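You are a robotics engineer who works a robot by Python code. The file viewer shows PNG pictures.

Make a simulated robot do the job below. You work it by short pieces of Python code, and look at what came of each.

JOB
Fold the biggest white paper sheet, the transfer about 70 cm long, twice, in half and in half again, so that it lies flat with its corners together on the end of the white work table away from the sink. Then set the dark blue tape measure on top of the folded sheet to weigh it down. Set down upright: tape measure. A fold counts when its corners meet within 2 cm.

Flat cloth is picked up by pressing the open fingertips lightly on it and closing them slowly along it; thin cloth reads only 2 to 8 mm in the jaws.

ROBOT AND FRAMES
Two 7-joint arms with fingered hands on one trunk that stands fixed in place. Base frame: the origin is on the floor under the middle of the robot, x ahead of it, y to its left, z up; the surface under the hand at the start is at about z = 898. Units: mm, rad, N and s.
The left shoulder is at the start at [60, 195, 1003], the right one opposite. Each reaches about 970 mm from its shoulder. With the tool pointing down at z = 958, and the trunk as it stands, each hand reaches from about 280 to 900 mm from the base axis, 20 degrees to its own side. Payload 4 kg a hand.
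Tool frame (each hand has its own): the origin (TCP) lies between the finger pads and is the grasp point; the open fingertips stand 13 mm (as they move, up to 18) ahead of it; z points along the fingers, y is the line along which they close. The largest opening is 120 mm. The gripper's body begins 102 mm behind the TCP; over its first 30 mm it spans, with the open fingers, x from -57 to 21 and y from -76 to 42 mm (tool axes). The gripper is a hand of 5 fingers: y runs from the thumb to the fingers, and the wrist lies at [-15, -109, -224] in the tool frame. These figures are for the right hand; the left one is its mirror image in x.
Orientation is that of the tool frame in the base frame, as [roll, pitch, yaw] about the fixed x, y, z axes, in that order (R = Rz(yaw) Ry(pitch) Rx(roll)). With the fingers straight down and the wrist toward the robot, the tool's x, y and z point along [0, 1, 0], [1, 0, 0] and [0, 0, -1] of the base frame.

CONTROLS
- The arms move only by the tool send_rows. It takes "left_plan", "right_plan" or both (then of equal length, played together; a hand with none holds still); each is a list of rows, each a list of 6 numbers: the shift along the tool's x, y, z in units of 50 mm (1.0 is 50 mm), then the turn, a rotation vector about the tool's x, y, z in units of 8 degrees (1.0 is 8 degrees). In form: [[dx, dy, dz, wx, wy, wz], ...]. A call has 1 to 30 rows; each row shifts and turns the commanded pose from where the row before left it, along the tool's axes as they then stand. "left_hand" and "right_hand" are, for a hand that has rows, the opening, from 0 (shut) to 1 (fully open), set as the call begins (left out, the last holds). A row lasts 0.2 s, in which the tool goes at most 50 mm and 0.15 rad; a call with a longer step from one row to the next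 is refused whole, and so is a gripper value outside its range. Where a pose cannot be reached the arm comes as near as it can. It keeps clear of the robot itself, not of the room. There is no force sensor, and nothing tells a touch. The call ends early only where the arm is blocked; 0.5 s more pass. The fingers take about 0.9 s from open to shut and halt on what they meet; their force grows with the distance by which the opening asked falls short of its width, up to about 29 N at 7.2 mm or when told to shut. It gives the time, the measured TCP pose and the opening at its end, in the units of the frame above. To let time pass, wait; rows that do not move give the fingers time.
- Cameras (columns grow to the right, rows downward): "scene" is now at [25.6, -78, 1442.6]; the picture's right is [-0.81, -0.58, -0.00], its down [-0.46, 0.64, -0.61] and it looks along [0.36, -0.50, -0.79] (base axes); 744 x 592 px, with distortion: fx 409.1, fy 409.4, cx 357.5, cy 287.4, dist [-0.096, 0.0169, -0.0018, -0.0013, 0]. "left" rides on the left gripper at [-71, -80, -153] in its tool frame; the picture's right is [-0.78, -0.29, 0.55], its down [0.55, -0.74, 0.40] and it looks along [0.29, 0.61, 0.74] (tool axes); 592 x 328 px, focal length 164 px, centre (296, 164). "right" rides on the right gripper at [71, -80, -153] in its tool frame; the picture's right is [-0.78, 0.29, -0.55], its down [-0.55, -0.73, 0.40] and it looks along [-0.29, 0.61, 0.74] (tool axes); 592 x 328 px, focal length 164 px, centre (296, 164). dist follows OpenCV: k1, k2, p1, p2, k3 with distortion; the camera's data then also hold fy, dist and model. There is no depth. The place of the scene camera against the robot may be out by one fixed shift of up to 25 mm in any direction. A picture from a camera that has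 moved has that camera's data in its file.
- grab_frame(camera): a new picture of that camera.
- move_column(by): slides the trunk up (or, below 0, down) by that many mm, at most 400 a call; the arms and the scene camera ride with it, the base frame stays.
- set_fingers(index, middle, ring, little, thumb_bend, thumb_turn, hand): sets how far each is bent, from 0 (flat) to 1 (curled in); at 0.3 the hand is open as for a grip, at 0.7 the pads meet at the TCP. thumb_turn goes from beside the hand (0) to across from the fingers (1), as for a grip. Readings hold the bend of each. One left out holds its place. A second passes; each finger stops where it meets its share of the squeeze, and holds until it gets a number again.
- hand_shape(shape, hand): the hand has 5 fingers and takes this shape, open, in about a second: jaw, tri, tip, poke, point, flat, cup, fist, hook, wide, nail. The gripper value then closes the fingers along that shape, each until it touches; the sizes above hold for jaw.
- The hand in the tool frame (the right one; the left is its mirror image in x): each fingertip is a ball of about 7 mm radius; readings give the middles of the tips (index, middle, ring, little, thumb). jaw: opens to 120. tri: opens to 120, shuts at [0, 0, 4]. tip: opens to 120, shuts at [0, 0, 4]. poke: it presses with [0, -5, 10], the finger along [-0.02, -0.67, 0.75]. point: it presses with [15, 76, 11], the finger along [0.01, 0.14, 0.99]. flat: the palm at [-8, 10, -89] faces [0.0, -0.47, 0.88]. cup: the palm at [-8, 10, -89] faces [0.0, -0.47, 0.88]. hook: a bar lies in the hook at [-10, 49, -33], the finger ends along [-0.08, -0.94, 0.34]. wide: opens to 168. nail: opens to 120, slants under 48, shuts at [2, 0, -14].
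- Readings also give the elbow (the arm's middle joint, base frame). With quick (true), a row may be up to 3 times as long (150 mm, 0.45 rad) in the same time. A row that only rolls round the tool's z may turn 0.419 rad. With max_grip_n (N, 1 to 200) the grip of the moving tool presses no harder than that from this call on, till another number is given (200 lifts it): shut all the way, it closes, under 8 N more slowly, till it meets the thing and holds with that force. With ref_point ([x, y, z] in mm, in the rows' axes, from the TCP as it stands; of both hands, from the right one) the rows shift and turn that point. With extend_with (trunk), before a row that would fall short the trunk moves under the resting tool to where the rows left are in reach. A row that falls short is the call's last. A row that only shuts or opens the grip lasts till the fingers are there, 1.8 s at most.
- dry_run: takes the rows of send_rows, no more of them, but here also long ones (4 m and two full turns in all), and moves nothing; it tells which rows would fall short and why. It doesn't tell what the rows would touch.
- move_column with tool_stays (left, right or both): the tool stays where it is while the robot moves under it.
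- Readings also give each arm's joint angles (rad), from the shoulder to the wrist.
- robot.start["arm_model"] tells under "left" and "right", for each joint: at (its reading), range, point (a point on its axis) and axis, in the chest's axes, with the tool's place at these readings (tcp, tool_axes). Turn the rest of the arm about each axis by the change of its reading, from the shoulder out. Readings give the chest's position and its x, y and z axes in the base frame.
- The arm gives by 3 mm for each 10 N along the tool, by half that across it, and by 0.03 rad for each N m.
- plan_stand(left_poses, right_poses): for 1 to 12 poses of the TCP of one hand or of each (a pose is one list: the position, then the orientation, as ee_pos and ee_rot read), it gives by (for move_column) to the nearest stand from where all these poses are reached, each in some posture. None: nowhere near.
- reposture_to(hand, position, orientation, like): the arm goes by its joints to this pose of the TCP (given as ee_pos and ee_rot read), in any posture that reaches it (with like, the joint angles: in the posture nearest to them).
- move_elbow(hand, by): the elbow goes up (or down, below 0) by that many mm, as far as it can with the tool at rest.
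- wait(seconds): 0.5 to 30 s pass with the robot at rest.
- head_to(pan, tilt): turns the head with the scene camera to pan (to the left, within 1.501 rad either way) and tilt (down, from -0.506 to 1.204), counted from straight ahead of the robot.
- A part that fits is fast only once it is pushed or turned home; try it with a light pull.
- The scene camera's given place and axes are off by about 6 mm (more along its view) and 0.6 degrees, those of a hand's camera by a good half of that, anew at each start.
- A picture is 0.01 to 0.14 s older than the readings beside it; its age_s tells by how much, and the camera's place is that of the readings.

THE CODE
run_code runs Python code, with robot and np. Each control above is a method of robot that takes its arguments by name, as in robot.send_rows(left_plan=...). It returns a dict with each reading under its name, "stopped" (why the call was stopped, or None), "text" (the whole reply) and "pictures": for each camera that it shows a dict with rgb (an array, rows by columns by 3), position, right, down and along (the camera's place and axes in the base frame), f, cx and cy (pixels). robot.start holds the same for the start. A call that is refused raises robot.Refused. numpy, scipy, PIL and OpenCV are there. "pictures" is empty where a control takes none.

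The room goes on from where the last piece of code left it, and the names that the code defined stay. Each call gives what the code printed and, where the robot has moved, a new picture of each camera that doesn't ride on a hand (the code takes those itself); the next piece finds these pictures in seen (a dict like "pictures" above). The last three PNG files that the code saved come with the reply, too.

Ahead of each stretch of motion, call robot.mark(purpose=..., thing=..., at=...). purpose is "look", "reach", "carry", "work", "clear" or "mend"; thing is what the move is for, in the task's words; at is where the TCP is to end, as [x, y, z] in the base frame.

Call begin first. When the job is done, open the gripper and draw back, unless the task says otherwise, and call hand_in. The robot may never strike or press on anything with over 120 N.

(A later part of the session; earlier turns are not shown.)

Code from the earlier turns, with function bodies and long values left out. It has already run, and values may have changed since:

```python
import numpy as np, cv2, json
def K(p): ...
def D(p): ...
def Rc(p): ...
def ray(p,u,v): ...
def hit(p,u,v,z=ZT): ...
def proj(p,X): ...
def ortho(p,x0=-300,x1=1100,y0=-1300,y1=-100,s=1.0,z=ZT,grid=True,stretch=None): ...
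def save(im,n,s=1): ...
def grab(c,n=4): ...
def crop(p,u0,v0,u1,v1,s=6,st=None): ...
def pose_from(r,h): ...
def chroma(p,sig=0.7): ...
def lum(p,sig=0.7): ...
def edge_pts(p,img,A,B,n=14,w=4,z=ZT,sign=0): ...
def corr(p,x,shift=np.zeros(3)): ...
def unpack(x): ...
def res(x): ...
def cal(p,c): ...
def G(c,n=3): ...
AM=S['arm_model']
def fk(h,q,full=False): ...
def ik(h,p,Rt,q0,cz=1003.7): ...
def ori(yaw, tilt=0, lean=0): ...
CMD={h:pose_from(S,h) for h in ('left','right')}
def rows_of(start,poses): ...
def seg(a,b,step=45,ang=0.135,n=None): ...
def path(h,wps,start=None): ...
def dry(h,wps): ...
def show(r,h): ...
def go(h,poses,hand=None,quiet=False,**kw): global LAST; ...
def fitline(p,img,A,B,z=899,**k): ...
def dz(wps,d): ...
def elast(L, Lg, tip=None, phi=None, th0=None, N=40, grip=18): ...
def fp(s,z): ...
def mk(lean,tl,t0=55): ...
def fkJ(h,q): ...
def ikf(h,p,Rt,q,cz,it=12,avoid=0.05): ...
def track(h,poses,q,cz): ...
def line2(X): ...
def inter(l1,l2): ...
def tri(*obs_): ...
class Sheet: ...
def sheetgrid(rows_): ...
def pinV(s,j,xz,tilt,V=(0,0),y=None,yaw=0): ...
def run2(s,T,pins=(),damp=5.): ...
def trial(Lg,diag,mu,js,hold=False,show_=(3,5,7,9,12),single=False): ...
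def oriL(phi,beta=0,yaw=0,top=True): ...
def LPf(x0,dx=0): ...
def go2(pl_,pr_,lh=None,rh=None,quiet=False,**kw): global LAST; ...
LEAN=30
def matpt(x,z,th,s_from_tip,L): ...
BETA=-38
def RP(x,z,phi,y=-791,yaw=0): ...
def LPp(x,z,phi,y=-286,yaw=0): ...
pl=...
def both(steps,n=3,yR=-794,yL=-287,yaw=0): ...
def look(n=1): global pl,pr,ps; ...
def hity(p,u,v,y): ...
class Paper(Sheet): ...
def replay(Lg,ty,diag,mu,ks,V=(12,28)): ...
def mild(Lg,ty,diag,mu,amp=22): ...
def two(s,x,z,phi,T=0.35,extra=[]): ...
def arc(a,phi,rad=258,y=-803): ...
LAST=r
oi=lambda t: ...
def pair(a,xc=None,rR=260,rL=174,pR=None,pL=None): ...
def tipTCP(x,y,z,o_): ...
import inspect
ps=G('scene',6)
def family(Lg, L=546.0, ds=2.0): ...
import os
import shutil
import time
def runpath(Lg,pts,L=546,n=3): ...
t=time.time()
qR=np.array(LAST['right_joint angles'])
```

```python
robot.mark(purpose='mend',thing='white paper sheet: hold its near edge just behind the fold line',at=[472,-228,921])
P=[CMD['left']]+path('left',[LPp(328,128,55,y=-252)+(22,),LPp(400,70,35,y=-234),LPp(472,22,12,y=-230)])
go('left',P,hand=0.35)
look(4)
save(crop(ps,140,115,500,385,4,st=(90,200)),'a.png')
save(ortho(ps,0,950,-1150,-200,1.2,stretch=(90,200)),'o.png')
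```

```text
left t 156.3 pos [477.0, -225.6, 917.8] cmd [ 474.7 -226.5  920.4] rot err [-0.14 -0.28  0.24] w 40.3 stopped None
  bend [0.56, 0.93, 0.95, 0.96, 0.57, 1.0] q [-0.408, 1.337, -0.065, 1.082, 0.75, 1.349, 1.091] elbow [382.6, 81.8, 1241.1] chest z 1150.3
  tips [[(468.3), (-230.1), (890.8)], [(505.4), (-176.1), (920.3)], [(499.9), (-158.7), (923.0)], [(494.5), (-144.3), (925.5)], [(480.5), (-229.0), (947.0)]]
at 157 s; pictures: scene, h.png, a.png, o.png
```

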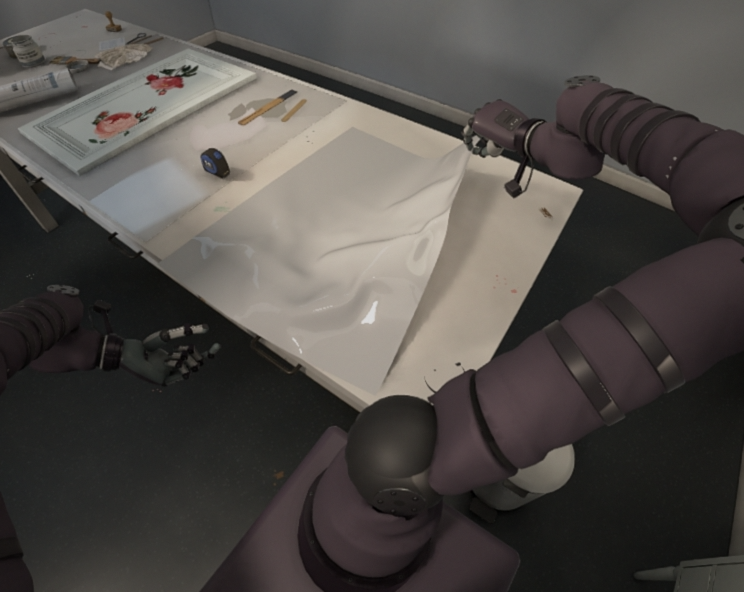

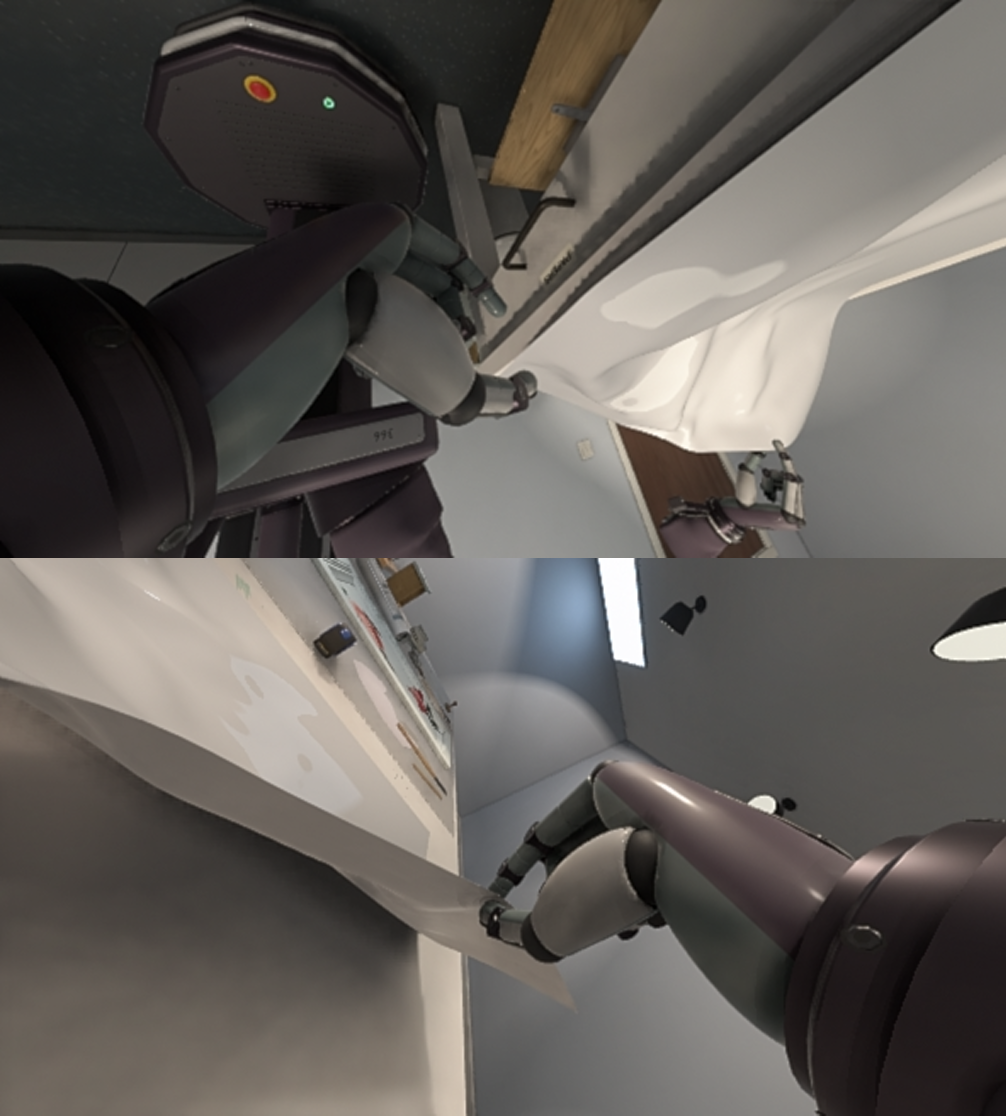

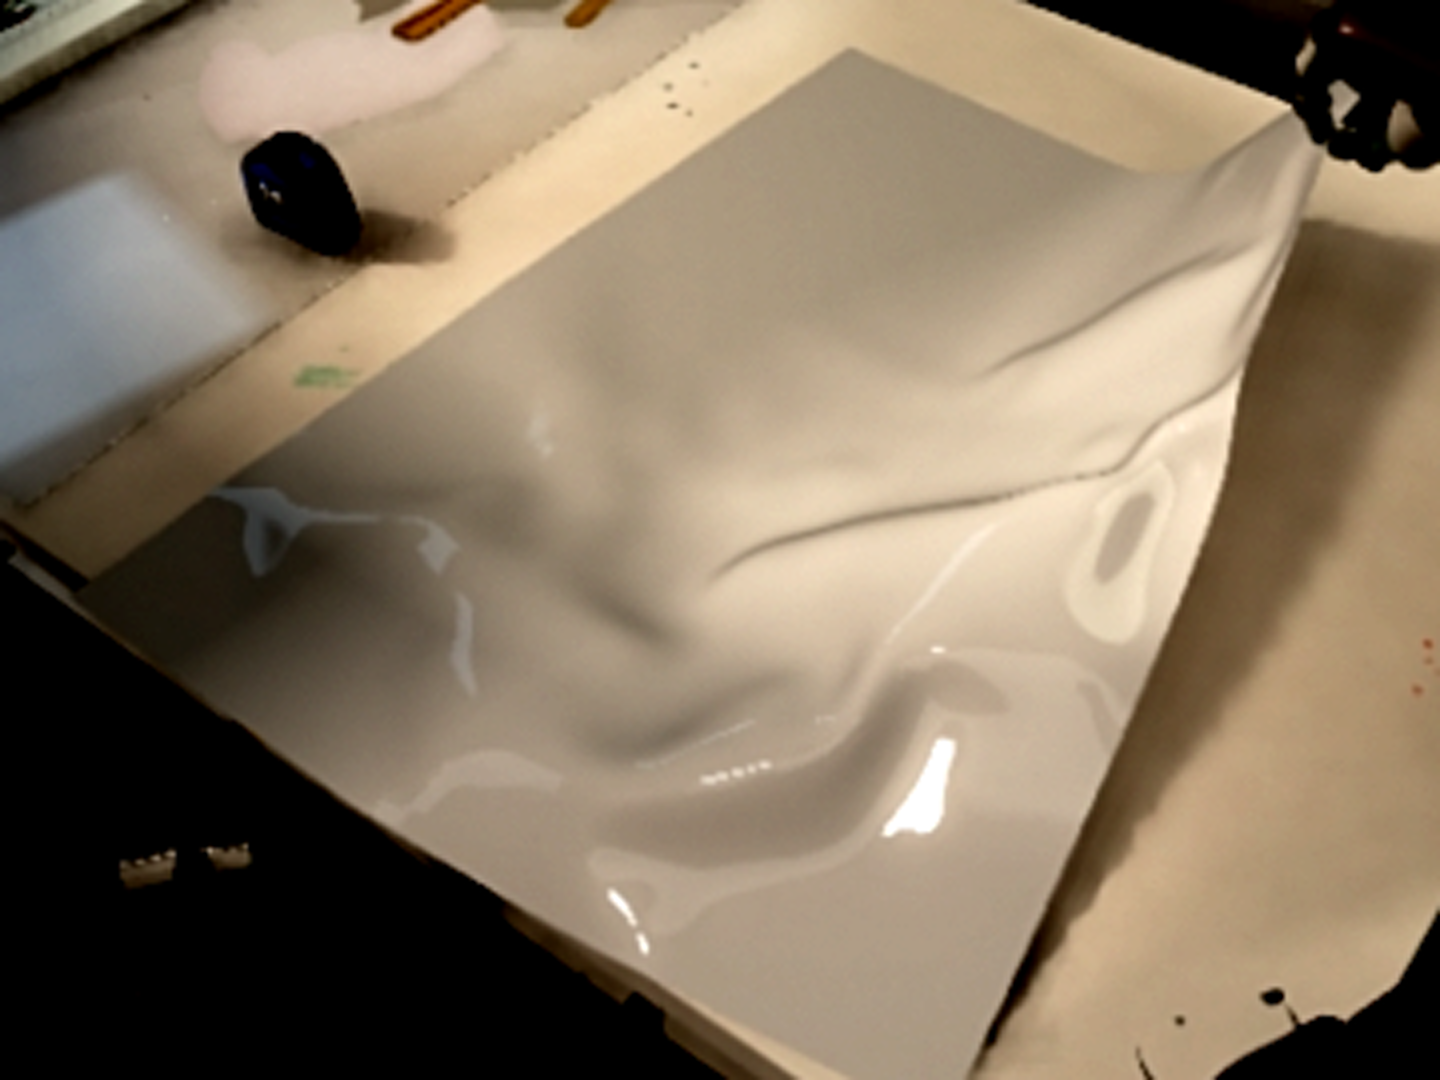

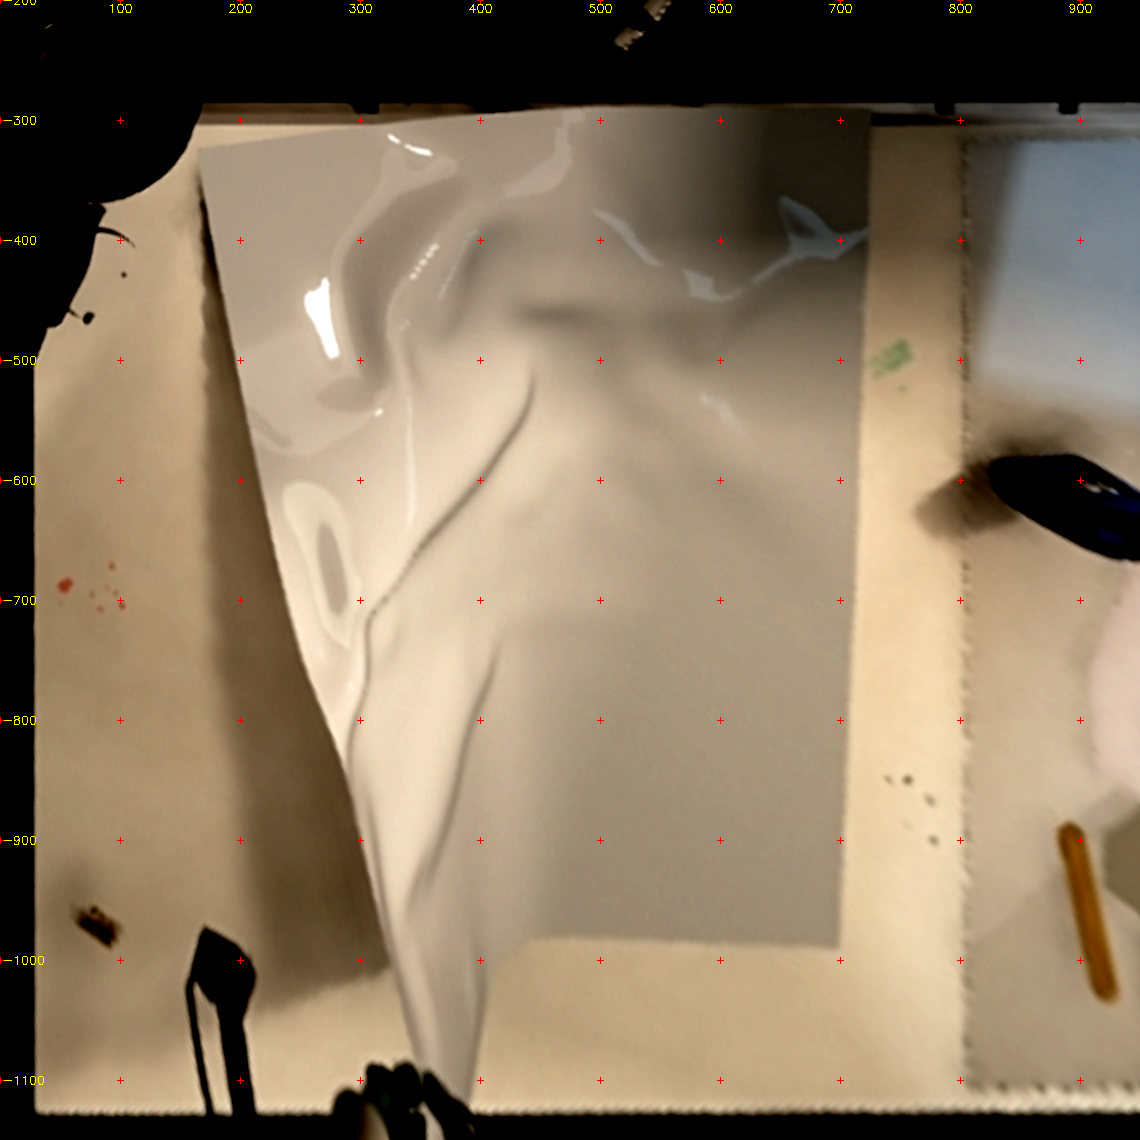

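```python
im=crop(pl,270,0,592,260,4)
for y,c in ((-304.6,(255,0,0)),(-290,(0,255,0))):
    X=np.array([[x,y,899] for x in range(200,660,20)],float); uv=proj(pl,X)
    for (u,v),x in zip(uv,X[:,0]):
        cv2.circle(im,(int((u-270+.5)*4),int((v+.5)*4)),2,c,-1)
        if x%100==0 or x==460: cv2.putText(im,str(int(x)),(int((u-270)*4)+4,int(v*4)),0,0.45,c,1)
save(im,'a.png')
im=crop(ps,150,240,400,410,6,st=(20,200))
for y,c in ((-304.6,(255,0,0)),(-290,(0,255,0))):
    X=np.array([[x,y,899] for x in range(160,760,20)],float); uv=proj(ps,X)
    for (u,v),x in zip(uv,X[:,0]):
        cv2.circle(im,(int((u-150+.5)*6),int((v-240+.5)*6)),2,c,-1)
        if x%100==0 or x==460: cv2.putText(im,str(int(x)),(int((u-150)*6)+4,int((v-240)*6)),0,0.45,c,1)
save(im,'b.png')
print(pl['position'],ps['position'])
```

```text
[ 640.434  -148.4824  966.9855] [  32.4644  -73.5804 1580.4273]
at 157 s; pictures: a.png, b.png
```

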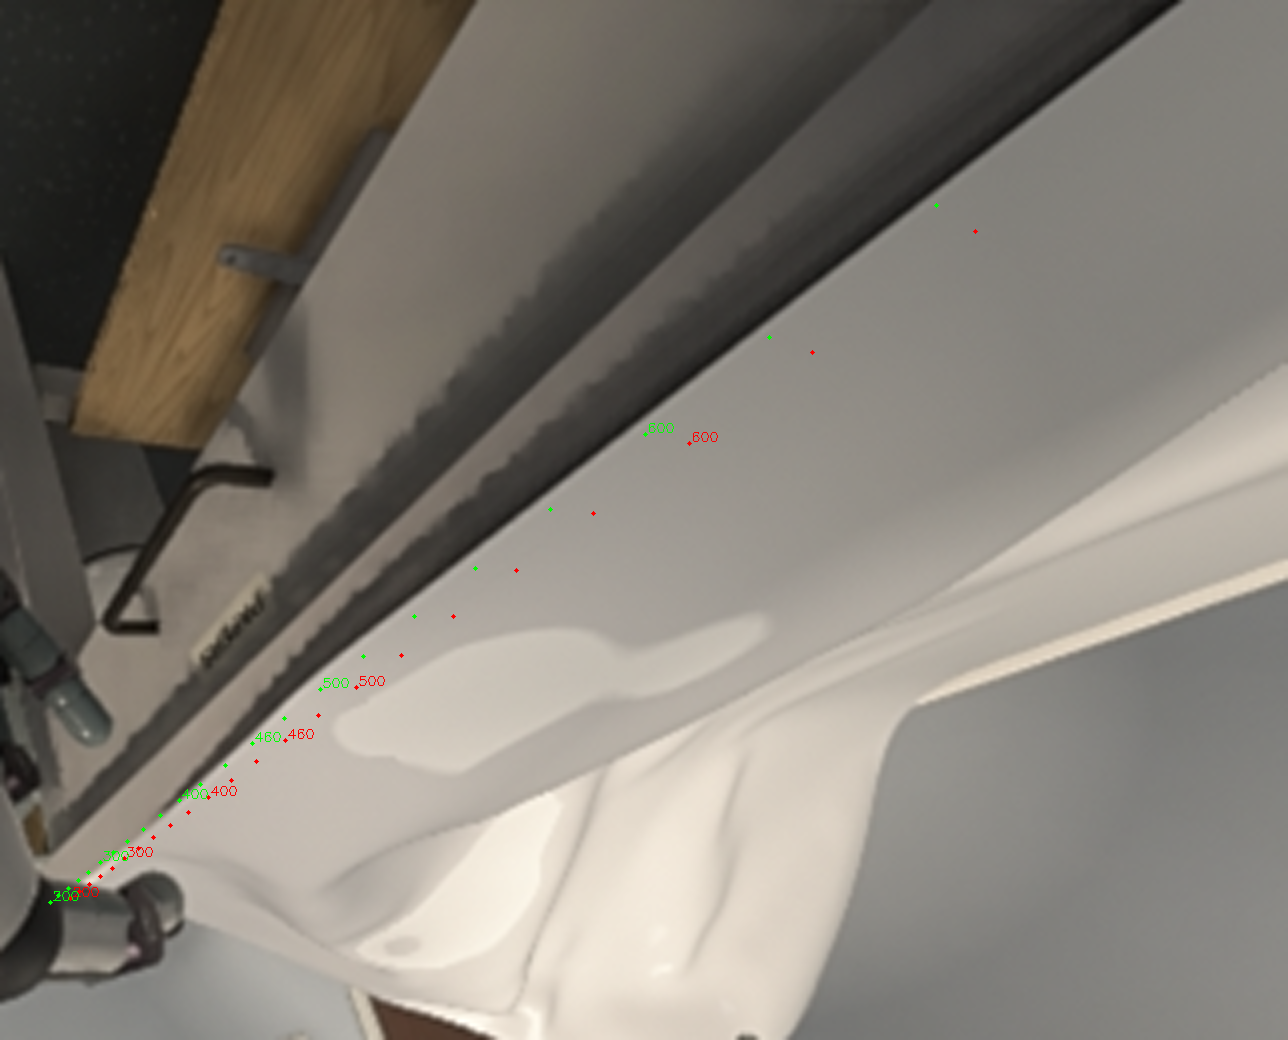

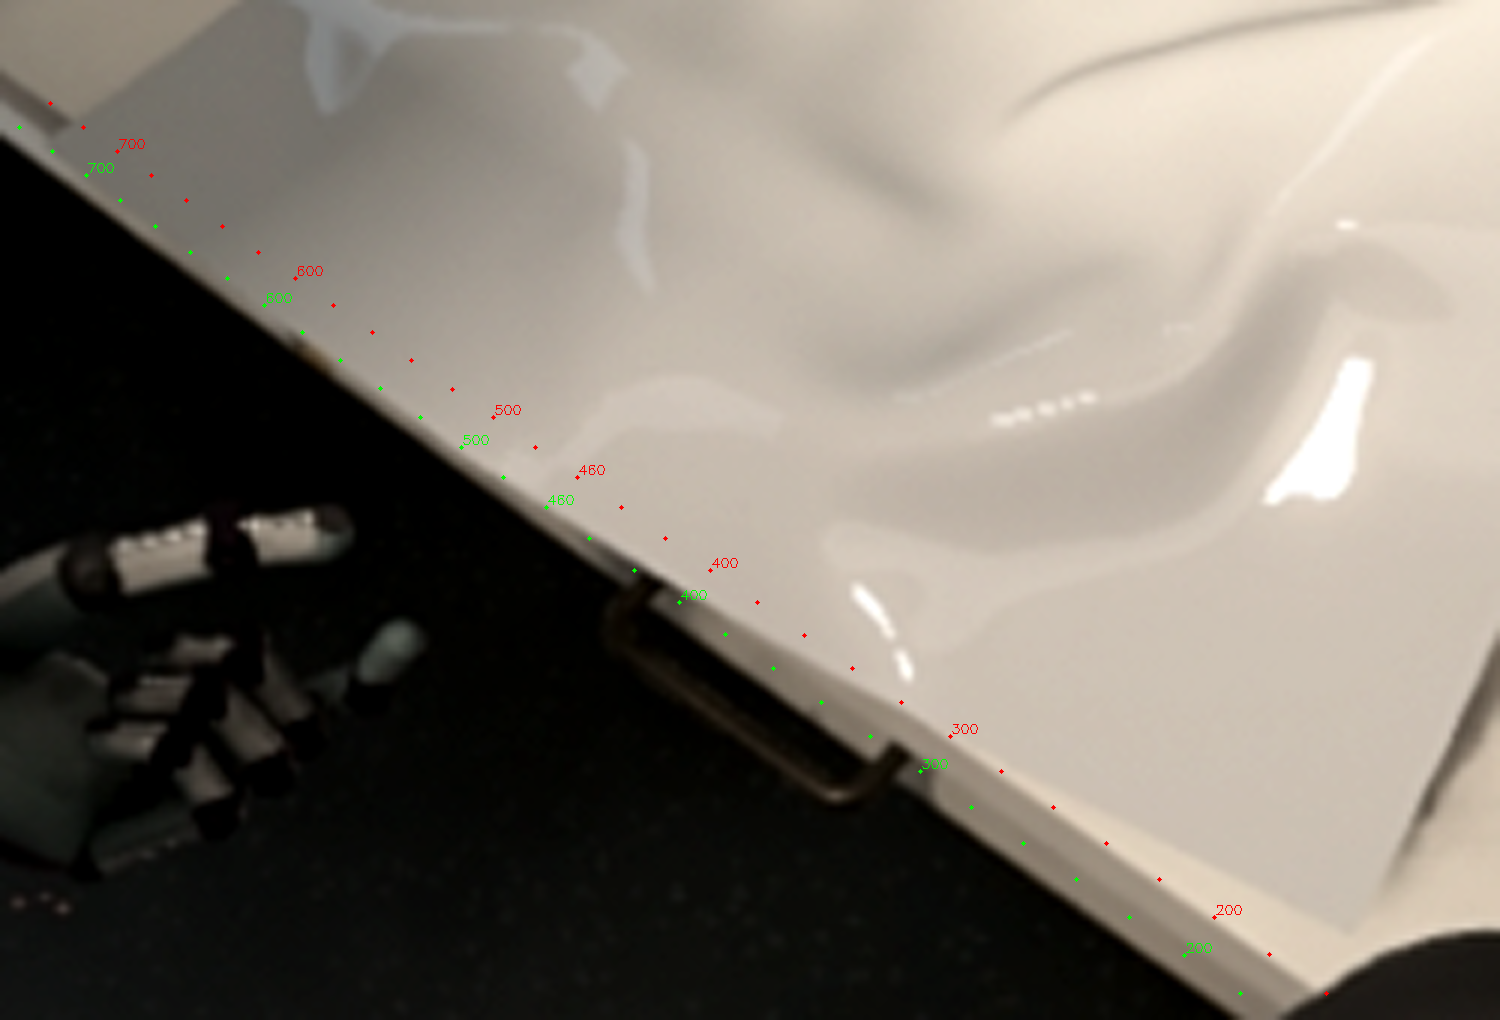

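```python
def mont(ims,nc=4):
    while len(ims)%nc: ims=ims+[np.zeros_like(ims[0])]
    return np.vstack([np.hstack(ims[i:i+nc]) for i in range(0,len(ims),nc)])
def lab(im,t): im=im.copy(); cv2.putText(im,t,(4,14),0,0.45,(255,255,0),1); return im
t=time.time(); ims=[]
for Lg,mu in ((65,0.3),(65,0.12),(90,0.3),(90,0.12)):
    S=Sheet((10,-265),0,Lg=Lg,mu=mu,diag=2); i=S.idx(0,526)
    for w in ((40,-793,80),(110,-793,160),(247,-793,221)): S.run(0.8,[(i,w)])
    S.run(0.8,[(i,w)]); print(Lg,mu,S.corners().tolist(),time.time()-t); ims.append(lab(S.draw(),'%d %.2f'%(Lg,mu)))
save(mont(ims),'a.png')
```

```text
65 0.3 [[2.0, -349.0, 80.0], [527.0, -263.0, 0.0], [650.0, -953.0, 0.0], [342.0, -934.0, 262.0]] 1.589648962020874
65 0.12 [[-25.0, -394.0, 24.0], [518.0, -259.0, 0.0], [688.0, -939.0, 0.0], [352.0, -917.0, 288.0]] 2.973325729370117
90 0.3 [[3.0, -352.0, 75.0], [533.0, -256.0, 0.0], [665.0, -945.0, 0.0], [324.0, -943.0, 269.0]] 4.242194414138794
90 0.12 [[-11.0, -385.0, 28.0], [529.0, -244.0, 0.0], [708.0, -922.0, 0.0], [331.0, -931.0, 290.0]] 5.638142347335815
at 157 s; pictures: a.png
```

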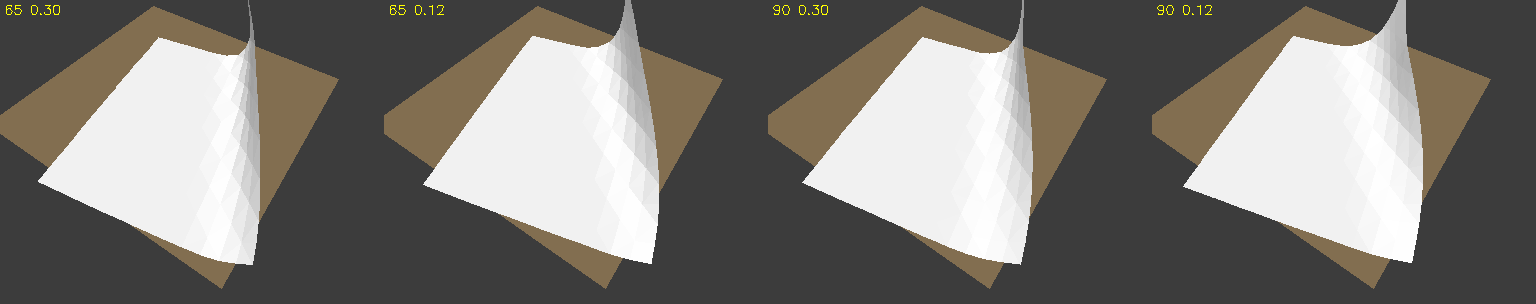

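```python
t=time.time(); ims=[]
for Lg,mu in ((65,0.6),(65,0.3),(65,0.12),(100,0.3)):
    S=Sheet((161.4,-270),-2.14,Lg=Lg,mu=mu,diag=2); i=S.idx(0,526); iB=S.idx(563,0); iC=S.idx(563,701); B0=S.x[iB].copy(); C0=S.x[iC].copy()
    for w in ((160,-795,80),(200,-795,160),(250,-791,223)): S.run(0.8,[(i,w),(iB,B0),(iC,C0)])
    S.run(0.8,[(i,w),(iB,B0),(iC,C0)]);  print(Lg,mu,S.corners().tolist()); ims.append(lab(S.draw(),'%d %.2f held'%(Lg,mu)))
    print(S.x[:,2].reshape(14,17).T[:,::1].round(0).astype(int)[::2]) if mu==0.6 else 0
    S.run(1.5,[(i,w)]);  print('   free',S.corners().tolist()); ims.append(lab(S.draw(),'free'))
save(mont(ims),'a.png')
```

```text
65 0.6 [[169.0, -322.0, 0.0], [724.0, -291.0, 0.0], [698.0, -992.0, 0.0], [183.0, -941.0, 163.0]]
[[  0   6  15  24  28  17  10   6   3   1   0   0   0   0]
 [ 35  47  59  61  50  23   0   0   0   0   0   0   0   0]
 [ 80  90  96  85  60  26   1   0   0   0   0   0   0   0]
 [122 127 122 100  67  30   4   0   0   0   0   0   0   0]
 [161 156 140 108  70  34   8   0   0   0   0   0   0   0]
 [196 178 150 113  74  39  12   1   0   0   0   0   0   0]
 [223 189 154 116  79  44  16   3   0   0   0   0   0   0]
 [198 175 151 118  83  47  20   6   0   0   0   0   0   0]
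 [163 145 126 104  79  51  27  11   1   0   0   0   0   0]]
   free [[158.0, -323.0, 0.0], [716.0, -291.0, 0.0], [703.0, -993.0, 0.0], [186.0, -943.0, 165.0]]
65 0.3 [[169.0, -321.0, 0.0], [724.0, -291.0, 0.0], [698.0, -992.0, 0.0], [183.0, -941.0, 163.0]]
   free [[153.0, -324.0, 0.0], [712.0, -293.0, 0.0], [704.0, -994.0, 0.0], [187.0, -944.0, 168.0]]
65 0.12 [[169.0, -321.0, 0.0], [724.0, -291.0, 0.0], [698.0, -992.0, 0.0], [183.0, -941.0, 162.0]]
   free [[112.0, -333.0, 17.0], [673.0, -309.0, 0.0], [703.0, -1010.0, 0.0], [202.0, -958.0, 209.0]]
100 0.3 [[196.0, -273.0, 139.0], [724.0, -291.0, 0.0], [698.0, -992.0, 0.0], [233.0, -966.0, 224.0]]
   free [[128.0, -321.0, 29.0], [687.0, -298.0, 0.0], [717.0, -999.0, 0.0], [272.0, -956.0, 279.0]]
at 157 s; pictures: a.png
```

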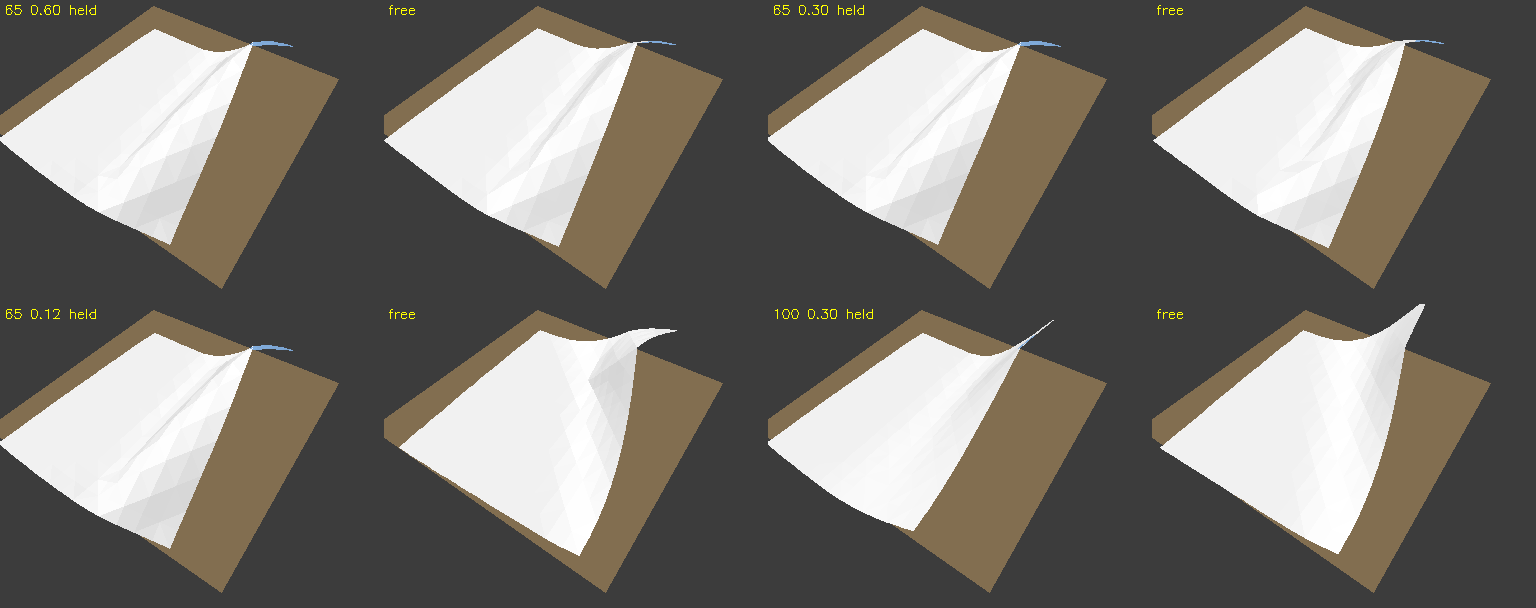

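```python
def trial(name,pin,anch,wps,Lg=65,mu=0.3,A=(10,-265),T=0.7,show_at=(2,4,-1),release=None):
    S=Sheet(A,0,Lg=Lg,mu=mu,diag=2); i=S.idx(*pin); an=[(S.idx(*a),S.x[S.idx(*a)].copy()) for a in anch]; p0=S.x[i].copy(); ims=[]
    for k,w in enumerate(wps):
        S.run(T,[(i,p0+w)]+(an if release is None or k<release else []))
        if k in show_at: ims.append(lab(S.draw(),name+' %d'%k))
    S.run(1.0,[(i,p0+wps[-1])]+(an if release is None else [])); ims.append(lab(S.draw(),name+' end'))
    print(name,S.corners().tolist(),'zmax',S.x[:,2].max().round()); return ims,S
ims=[]
direct=[(40,0,90),(110,0,150),(200,0,180),(300,0,180),(400,0,150),(490,0,90),(555,0,35)]
diag=[(40,20,90),(110,50,150),(200,90,170),(300,120,160),(420,130,130),(520,90,80),(555,0,35)]
for name,pin,anch,w in [('F1 direct',(0,526),[(520,88),(520,219)],direct),('F1 diag',(0,526),[(520,88),(520,219)],diag),('F2',(0,526),[(303,0)],direct),('F3',(0,526),[(346,44),(346,175)],direct)]:
    a,S=trial(name,pin,anch,w,show_at=(1,3,5)); ims+=a
save(mont(ims),'a.png')
ims=[]
for name,pin,anch,w in [('Lc direct',(0,0),[(520,350),(520,480)],direct),('Lc diag',(0,0),[(520,350),(520,480)],[(a,-b,c) for a,b,c in diag]),
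    ('L87 direct',(87,0),[(520,350),(520,480)],[(a*0.69,0,c*0.75) for a,b,c in direct]),('mid',(0,350),[(346,260),(346,394)],direct)]:
    a,S=trial(name,pin,anch,w,show_at=(1,3,5)); ims+=a
save(mont(ims),'b.png')
```

```text
F1 direct [[563.0, -270.0, 0.0], [572.0, -265.0, 0.0], [578.0, -965.0, 0.0], [564.0, -961.0, -0.0]] zmax 47.0
F1 diag [[567.0, -271.0, 0.0], [573.0, -265.0, 0.0], [576.0, -966.0, 0.0], [563.0, -961.0, 0.0]] zmax 47.0
F2 [[564.0, -268.0, 0.0], [572.0, -247.0, 0.0], [620.0, -947.0, 0.0], [573.0, -958.0, 0.0]] zmax 43.0
F3 [[567.0, -270.0, 0.0], [572.0, -263.0, 0.0], [579.0, -964.0, 0.0], [563.0, -961.0, 0.0]] zmax 47.0
Lc direct [[565.0, -265.0, 35.0], [584.0, -267.0, 0.0], [560.0, -967.0, 0.0], [517.0, -963.0, 0.0]] zmax 62.0
Lc diag [[565.0, -265.0, 35.0], [572.0, -265.0, 0.0], [573.0, -966.0, 0.0], [598.0, -958.0, 0.0]] zmax 43.0
L87 direct [[562.0, -269.0, 0.0], [581.0, -266.0, 0.0], [568.0, -967.0, 0.0], [521.0, -969.0, 0.0]] zmax 55.0
mid [[565.0, -271.0, 0.0], [573.0, -265.0, 0.0], [574.0, -966.0, 0.0], [565.0, -960.0, 0.0]] zmax 47.0
at 157 s; pictures: a.png, b.png
```

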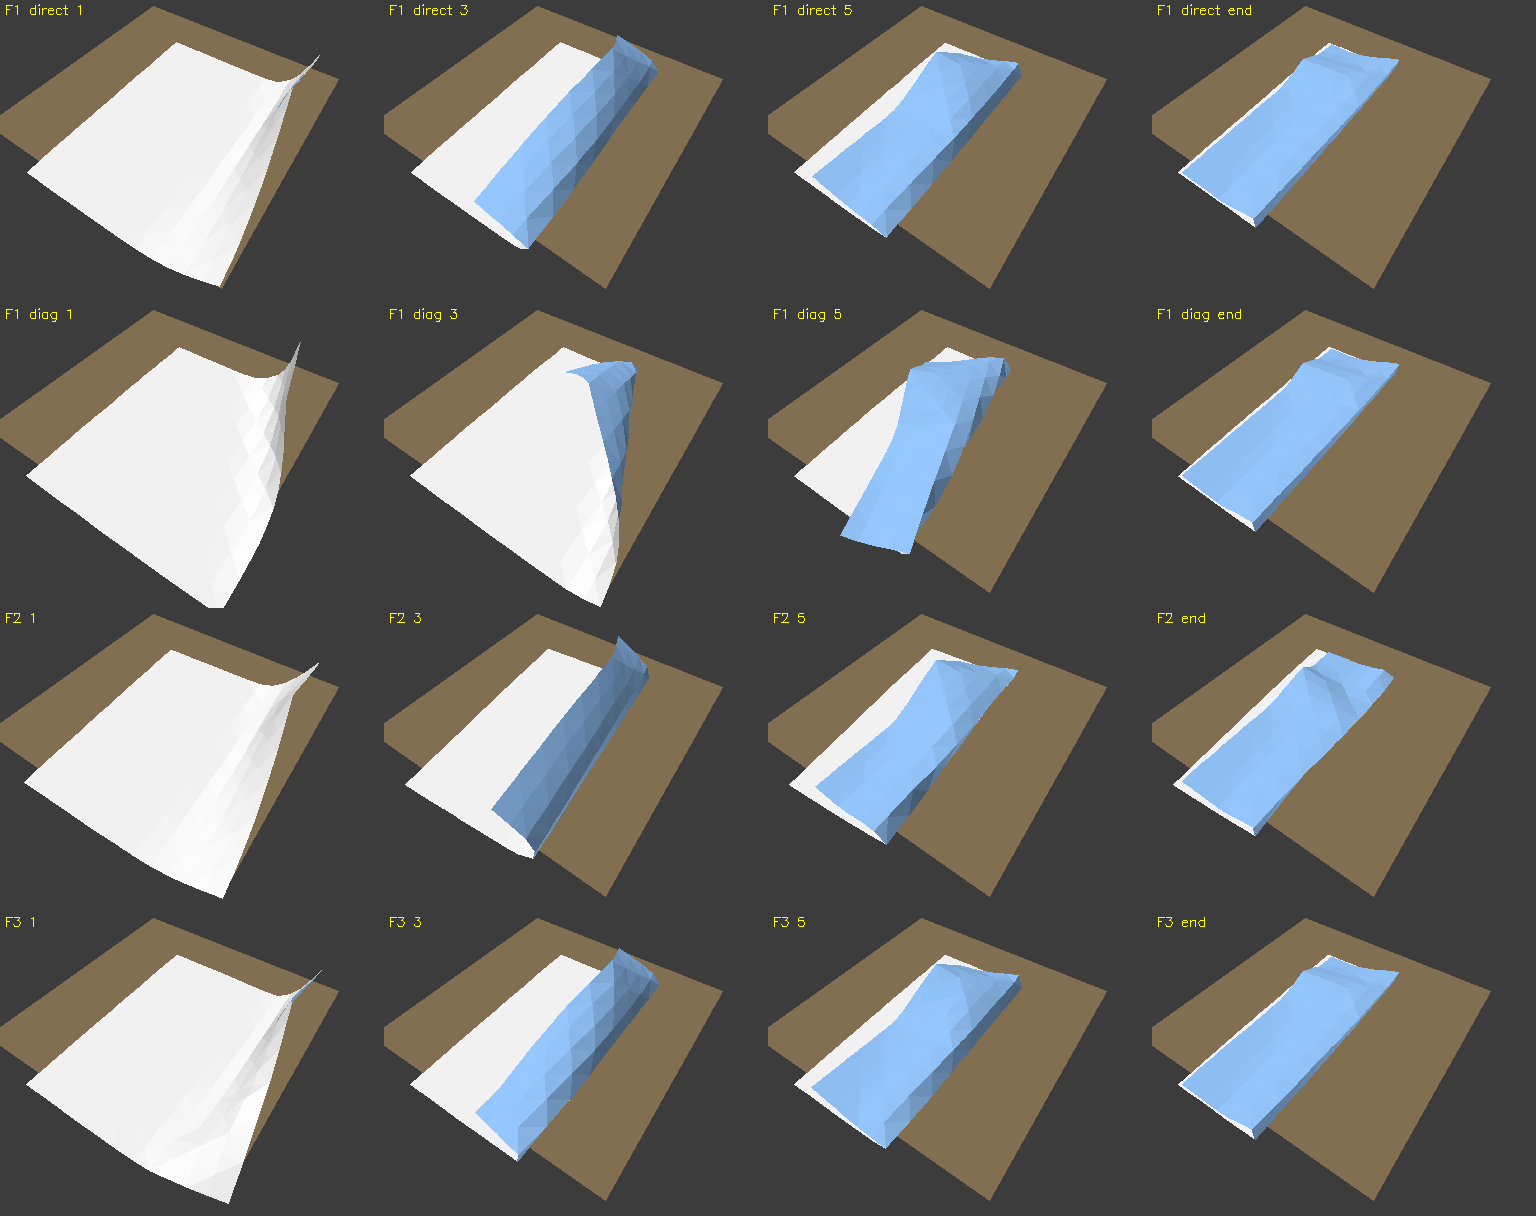

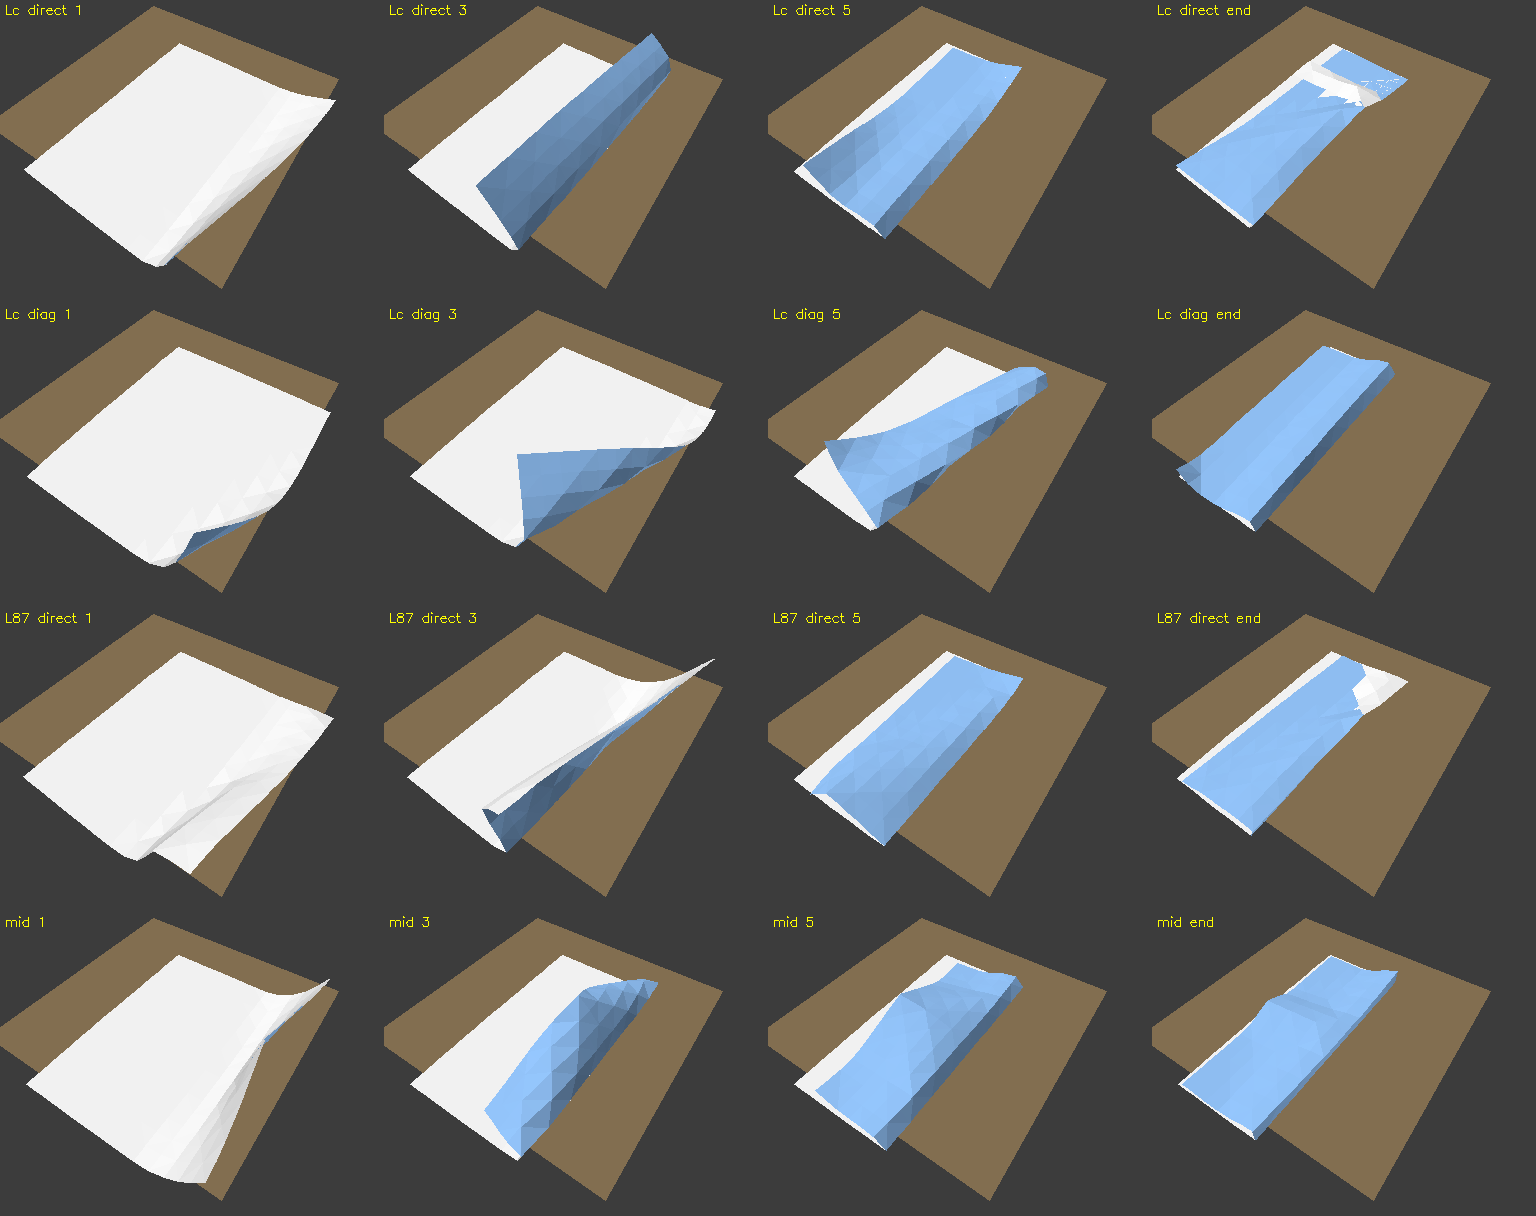

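```python
def trialP(name,pin,anch,wps,Lg=65,mu=0.3,A=(10,-265),T=0.7,show_at=(2,4,-1),release=None,ridge=25,nx=18,ny=22,dt=2.5e-4,ty=50):
    S=Paper(A,0,Lg=Lg,ty=ty,mu=mu,diag=2,nx=nx,ny=ny,dt=dt); 
    vv=S.uv[S.Hh[:,2:],1]; v0=S.uv[S.idx(0,135),1]; m=(abs(vv-v0)<1).all(1)
    if ridge:
        x=S.x.copy(); x[:,2]=-abs(S.uv[:,1]-v0)*0.1; S.bend(x); sg=np.sign(S.tp[m].mean()); S.tp*=0; S.t0*=0; S.t0[m]=sg*np.radians(ridge)
    i=S.idx(*pin); an=[(S.idx(*a),S.x[S.idx(*a)].copy()) for a in anch]; p0=S.x[i].copy(); ims=[]
    S.run(0.3,an); print('ridge h',S.x[:,2].max().round(1))
    for k,w in enumerate(wps):
        S.run(T,[(i,p0+w)]+(an if release is None or k<release else []))
        if k in show_at: ims.append(lab(S.draw(),name+' %d'%k))
    S.run(0.7,[(i,p0+wps[-1])]+(an if release is None else [])); ims.append(lab(S.draw(),name+' end'))
    print(name,S.corners().tolist(),'zmax',S.x[:,2].max().round(),time.time()-t); return ims,S
t=time.time(); ims=[]
for name,pin,anch,w,kw in [('F1 direct',(0,534),[(500,67),(500,200)],direct,{}),('F3',(0,534),[(364,67),(364,200)],direct,dict(release=4)),('F1 Lg85',(0,534),[(500,67),(500,200)],direct,dict(Lg=85,dt=1.8e-4))]:
    a,S=trialP(name,pin,anch,w,show_at=(1,2,3,4,5),**kw); ims+=a
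save(mont(ims,6),'a.png',0.8)
```

```text
ridge h 4.3
F1 direct [[557.0, -269.0, 0.0], [572.0, -265.0, 0.0], [578.0, -965.0, 0.0], [563.0, -961.0, 0.0]] zmax 56.0 10.98606562614441
ridge h 4.2
F3 [[518.0, -271.0, 0.0], [567.0, -267.0, 0.0], [621.0, -965.0, 0.0], [579.0, -960.0, -0.0]] zmax 43.0 21.693583965301514
ridge h 6.2
F1 Lg85 [[556.0, -268.0, 0.0], [573.0, -265.0, 0.0], [574.0, -966.0, 0.0], [555.0, -962.0, 0.0]] zmax 84.0 38.85284447669983
at 157 s; pictures: a.png
```

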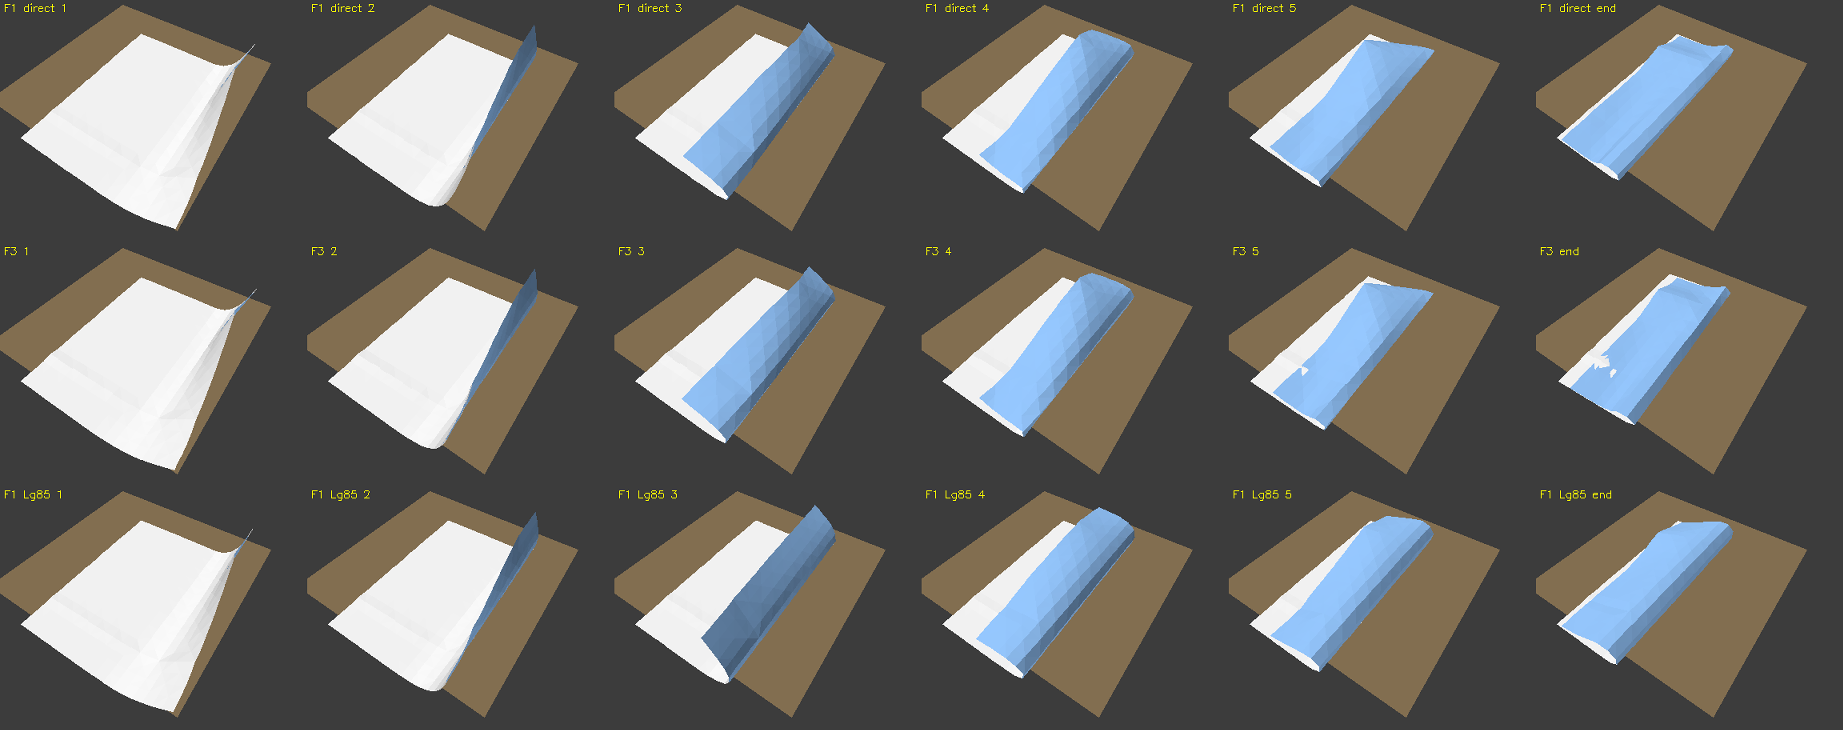

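```python
TI={'right':np.array([6,67,5.]),'left':np.array([-6,67,5.])}; TT=np.array([0,-67,1.])
def PP(h,x,y,yaw,lean=0,dz=0,ti=None,tt=None):
    # thumb and index tips level; (x,y) is their middle; dz: height of the pads over the paper
    ti=TI[h] if ti is None else ti; tt=TT if tt is None else tt; tilt=1.5
    for k in range(4):
        o_=ori(yaw,tilt,lean); tilt-=np.degrees((o_@(ti-tt))[2]/np.linalg.norm(ti-tt))
    o_=ori(yaw,tilt,lean); return (np.array([x,y,906.5+dz])-o_@((ti+tt)/2),o_)
q0=np.array([-0.4,1.3,-0.1,1.0,-0.5,0.8,0.0])
import itertools
rg=np.array(AM['left']['range']); print(rg.round(2).tolist())
rng=np.random.default_rng(0)
for (x,y) in ((660,-390),(620,-390),(600,-400),(530,-390)):
    for yaw in (-90,-75):
        for lean in (-25,-12,0,12):
            p_,o_=PP('left',x,y,yaw,lean); w=p_+o_@[15,-109,-224]; d=np.linalg.norm(w-[60,192,1150])
            best=min((ikf('left',p_,o_,rng.uniform(rg[:,0],rg[:,1])*0.5+rg.mean(1)*0.5,1150,25) for k in range(4)),key=lambda a:a[1])
            print(x,y,yaw,lean,'wrist',w.round(),int(d),round(best[1],1),best[0].round(2))
```

```text
[[-2.25, 2.25], [-1.47, 2.06], [-2.57, 2.57], [0.03, 2.57], [-2.86, 2.86], [-2.01, 2.01], [-3.0, 3.0]]
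660 -390 -90 -25 wrist [ 580. -271. 1115.] 697 0.0 [-0.56  1.52  0.51  0.83 -0.93  0.43 -0.53]
660 -390 -90 -12 wrist [ 630. -272. 1128.] 735 21.8 [-0.59  1.83  1.53  0.3  -1.5   0.95 -0.82]
660 -390 -90 0 wrist [ 678. -274. 1130.] 774 69.9 [-0.58  1.83  1.66  0.24 -1.43  1.12 -0.84]
660 -390 -90 12 wrist [ 725. -277. 1123.] 813 107.0 [-0.39  1.88  1.78  0.55 -1.51  1.26 -0.6 ]
660 -390 -75 -25 wrist [ 552. -296. 1115.] 694 0.0 [-0.87  1.54 -0.11  0.74 -0.35  0.34 -0.35]
660 -390 -75 -12 wrist [ 601. -284. 1128.] 720 0.8 [-0.8   1.78 -1.21  0.41 -1.65 -0.82  2.  ]
660 -390 -75 0 wrist [ 647. -274. 1130.] 749 38.3 [-0.5   1.83  1.51  0.44 -1.57  0.97 -0.41]
660 -390 -75 12 wrist [ 693. -264. 1123.] 780 74.6 [-0.72  1.78 -1.08  0.41 -1.57 -1.13  2.06]
620 -390 -90 -25 wrist [ 540. -271. 1115.] 668 0.0 [-0.82  1.41  0.01  0.92 -0.05  0.3  -0.92]
620 -390 -90 -12 wrist [ 590. -272. 1128.] 705 0.0 [-0.65  1.56  0.43  0.58 -0.39  0.68 -0.82]
620 -390 -90 0 wrist [ 638. -274. 1130.] 742 28.0 [-0.71  1.8  -1.13  0.3  -1.59 -1.12  1.86]
620 -390 -90 12 wrist [ 685. -277. 1123.] 781 76.1 [-0.63  1.84 -1.06  0.17 -1.63 -1.28  2.  ]
620 -390 -75 -25 wrist [ 512. -296. 1115.] 666 0.0 [-0.61  1.41  0.33  1.16 -1.67  0.37  0.58]
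620 -390 -75 -12 wrist [ 561. -284. 1128.] 691 0.0 [-0.83  1.51 -0.03  0.69 -0.05  0.51 -0.56]
620 -390 -75 0 wrist [ 607. -274. 1130.] 718 0.0 [-0.73  1.71 -0.77  0.4  -2.02 -0.89  2.09]
620 -390 -75 12 wrist [ 653. -264. 1123.] 748 32.5 [-0.73  1.78 -1.09  0.41 -1.57 -1.11  2.09]
600 -400 -90 -25 wrist [ 520. -281. 1115.] 661 0.0 [-0.95  1.39 -0.39  1.2  -1.67 -0.3   0.95]
600 -400 -90 -12 wrist [ 570. -282. 1128.] 697 0.0 [-0.54  1.53  0.67  0.82 -0.84  0.62 -0.55]
600 -400 -90 0 wrist [ 618. -284. 1130.] 733 25.1 [-0.58  1.83  0.57  0.03  2.86 -1.1   2.02]
600 -400 -90 12 wrist [ 665. -287. 1123.] 771 62.7 [-0.7   1.82  1.89  0.07 -1.51  1.25 -0.81]
600 -400 -75 -25 wrist [ 492. -306. 1115.] 660 0.0 [-1.05  1.45 -0.28  1.02 -0.21  0.2  -0.27]
600 -400 -75 -12 wrist [ 541. -294. 1128.] 684 0.0 [-0.69  1.44  0.32  0.95 -0.8   0.43 -0.09]
600 -400 -75 0 wrist [ 587. -284. 1130.] 710 0.0 [-0.51  1.64  0.92  0.67 -1.09  0.78 -0.24]
600 -400 -75 12 wrist [ 633. -274. 1123.] 739 31.2 [-0.48  1.7   1.05  0.53 -0.93  0.94 -0.38]
530 -390 -90 -25 wrist [ 450. -271. 1115.] 606 0.0 [-1.04  1.28 -0.18  1.22  0.42  0.16 -1.14]
530 -390 -90 -12 wrist [ 500. -272. 1128.] 640 0.0 [-0.68  1.29  0.32  1.23 -0.55  0.32 -0.45]
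530 -390 -90 0 wrist [ 548. -274. 1130.] 675 0.0 [-0.65  1.41  0.39  0.9  -0.22  0.65 -0.73]
530 -390 -90 12 wrist [ 595. -277. 1123.] 711 0.0 [-0.73  1.6  -0.42  0.62 -2.21 -1.04  1.89]
530 -390 -75 -25 wrist [ 422. -296. 1115.] 608 0.0 [-0.9   1.23 -0.12  1.46 -2.27  0.14  1.59]
530 -390 -75 -12 wrist [ 471. -284. 1128.] 629 0.0 [-1.21  1.43 -0.61  1.01  0.94  0.48 -1.  ]
530 -390 -75 0 wrist [ 517. -274. 1130.] 652 0.0 [-0.95  1.38 -0.21  0.92  0.49  0.55 -0.77]
530 -390 -75 12 wrist [ 563. -264. 1123.] 679 0.0 [-0.6   1.43  0.44  0.87 -0.27  0.66 -0.42]
at 157 s; pictures: none, as the robot has not moved
```

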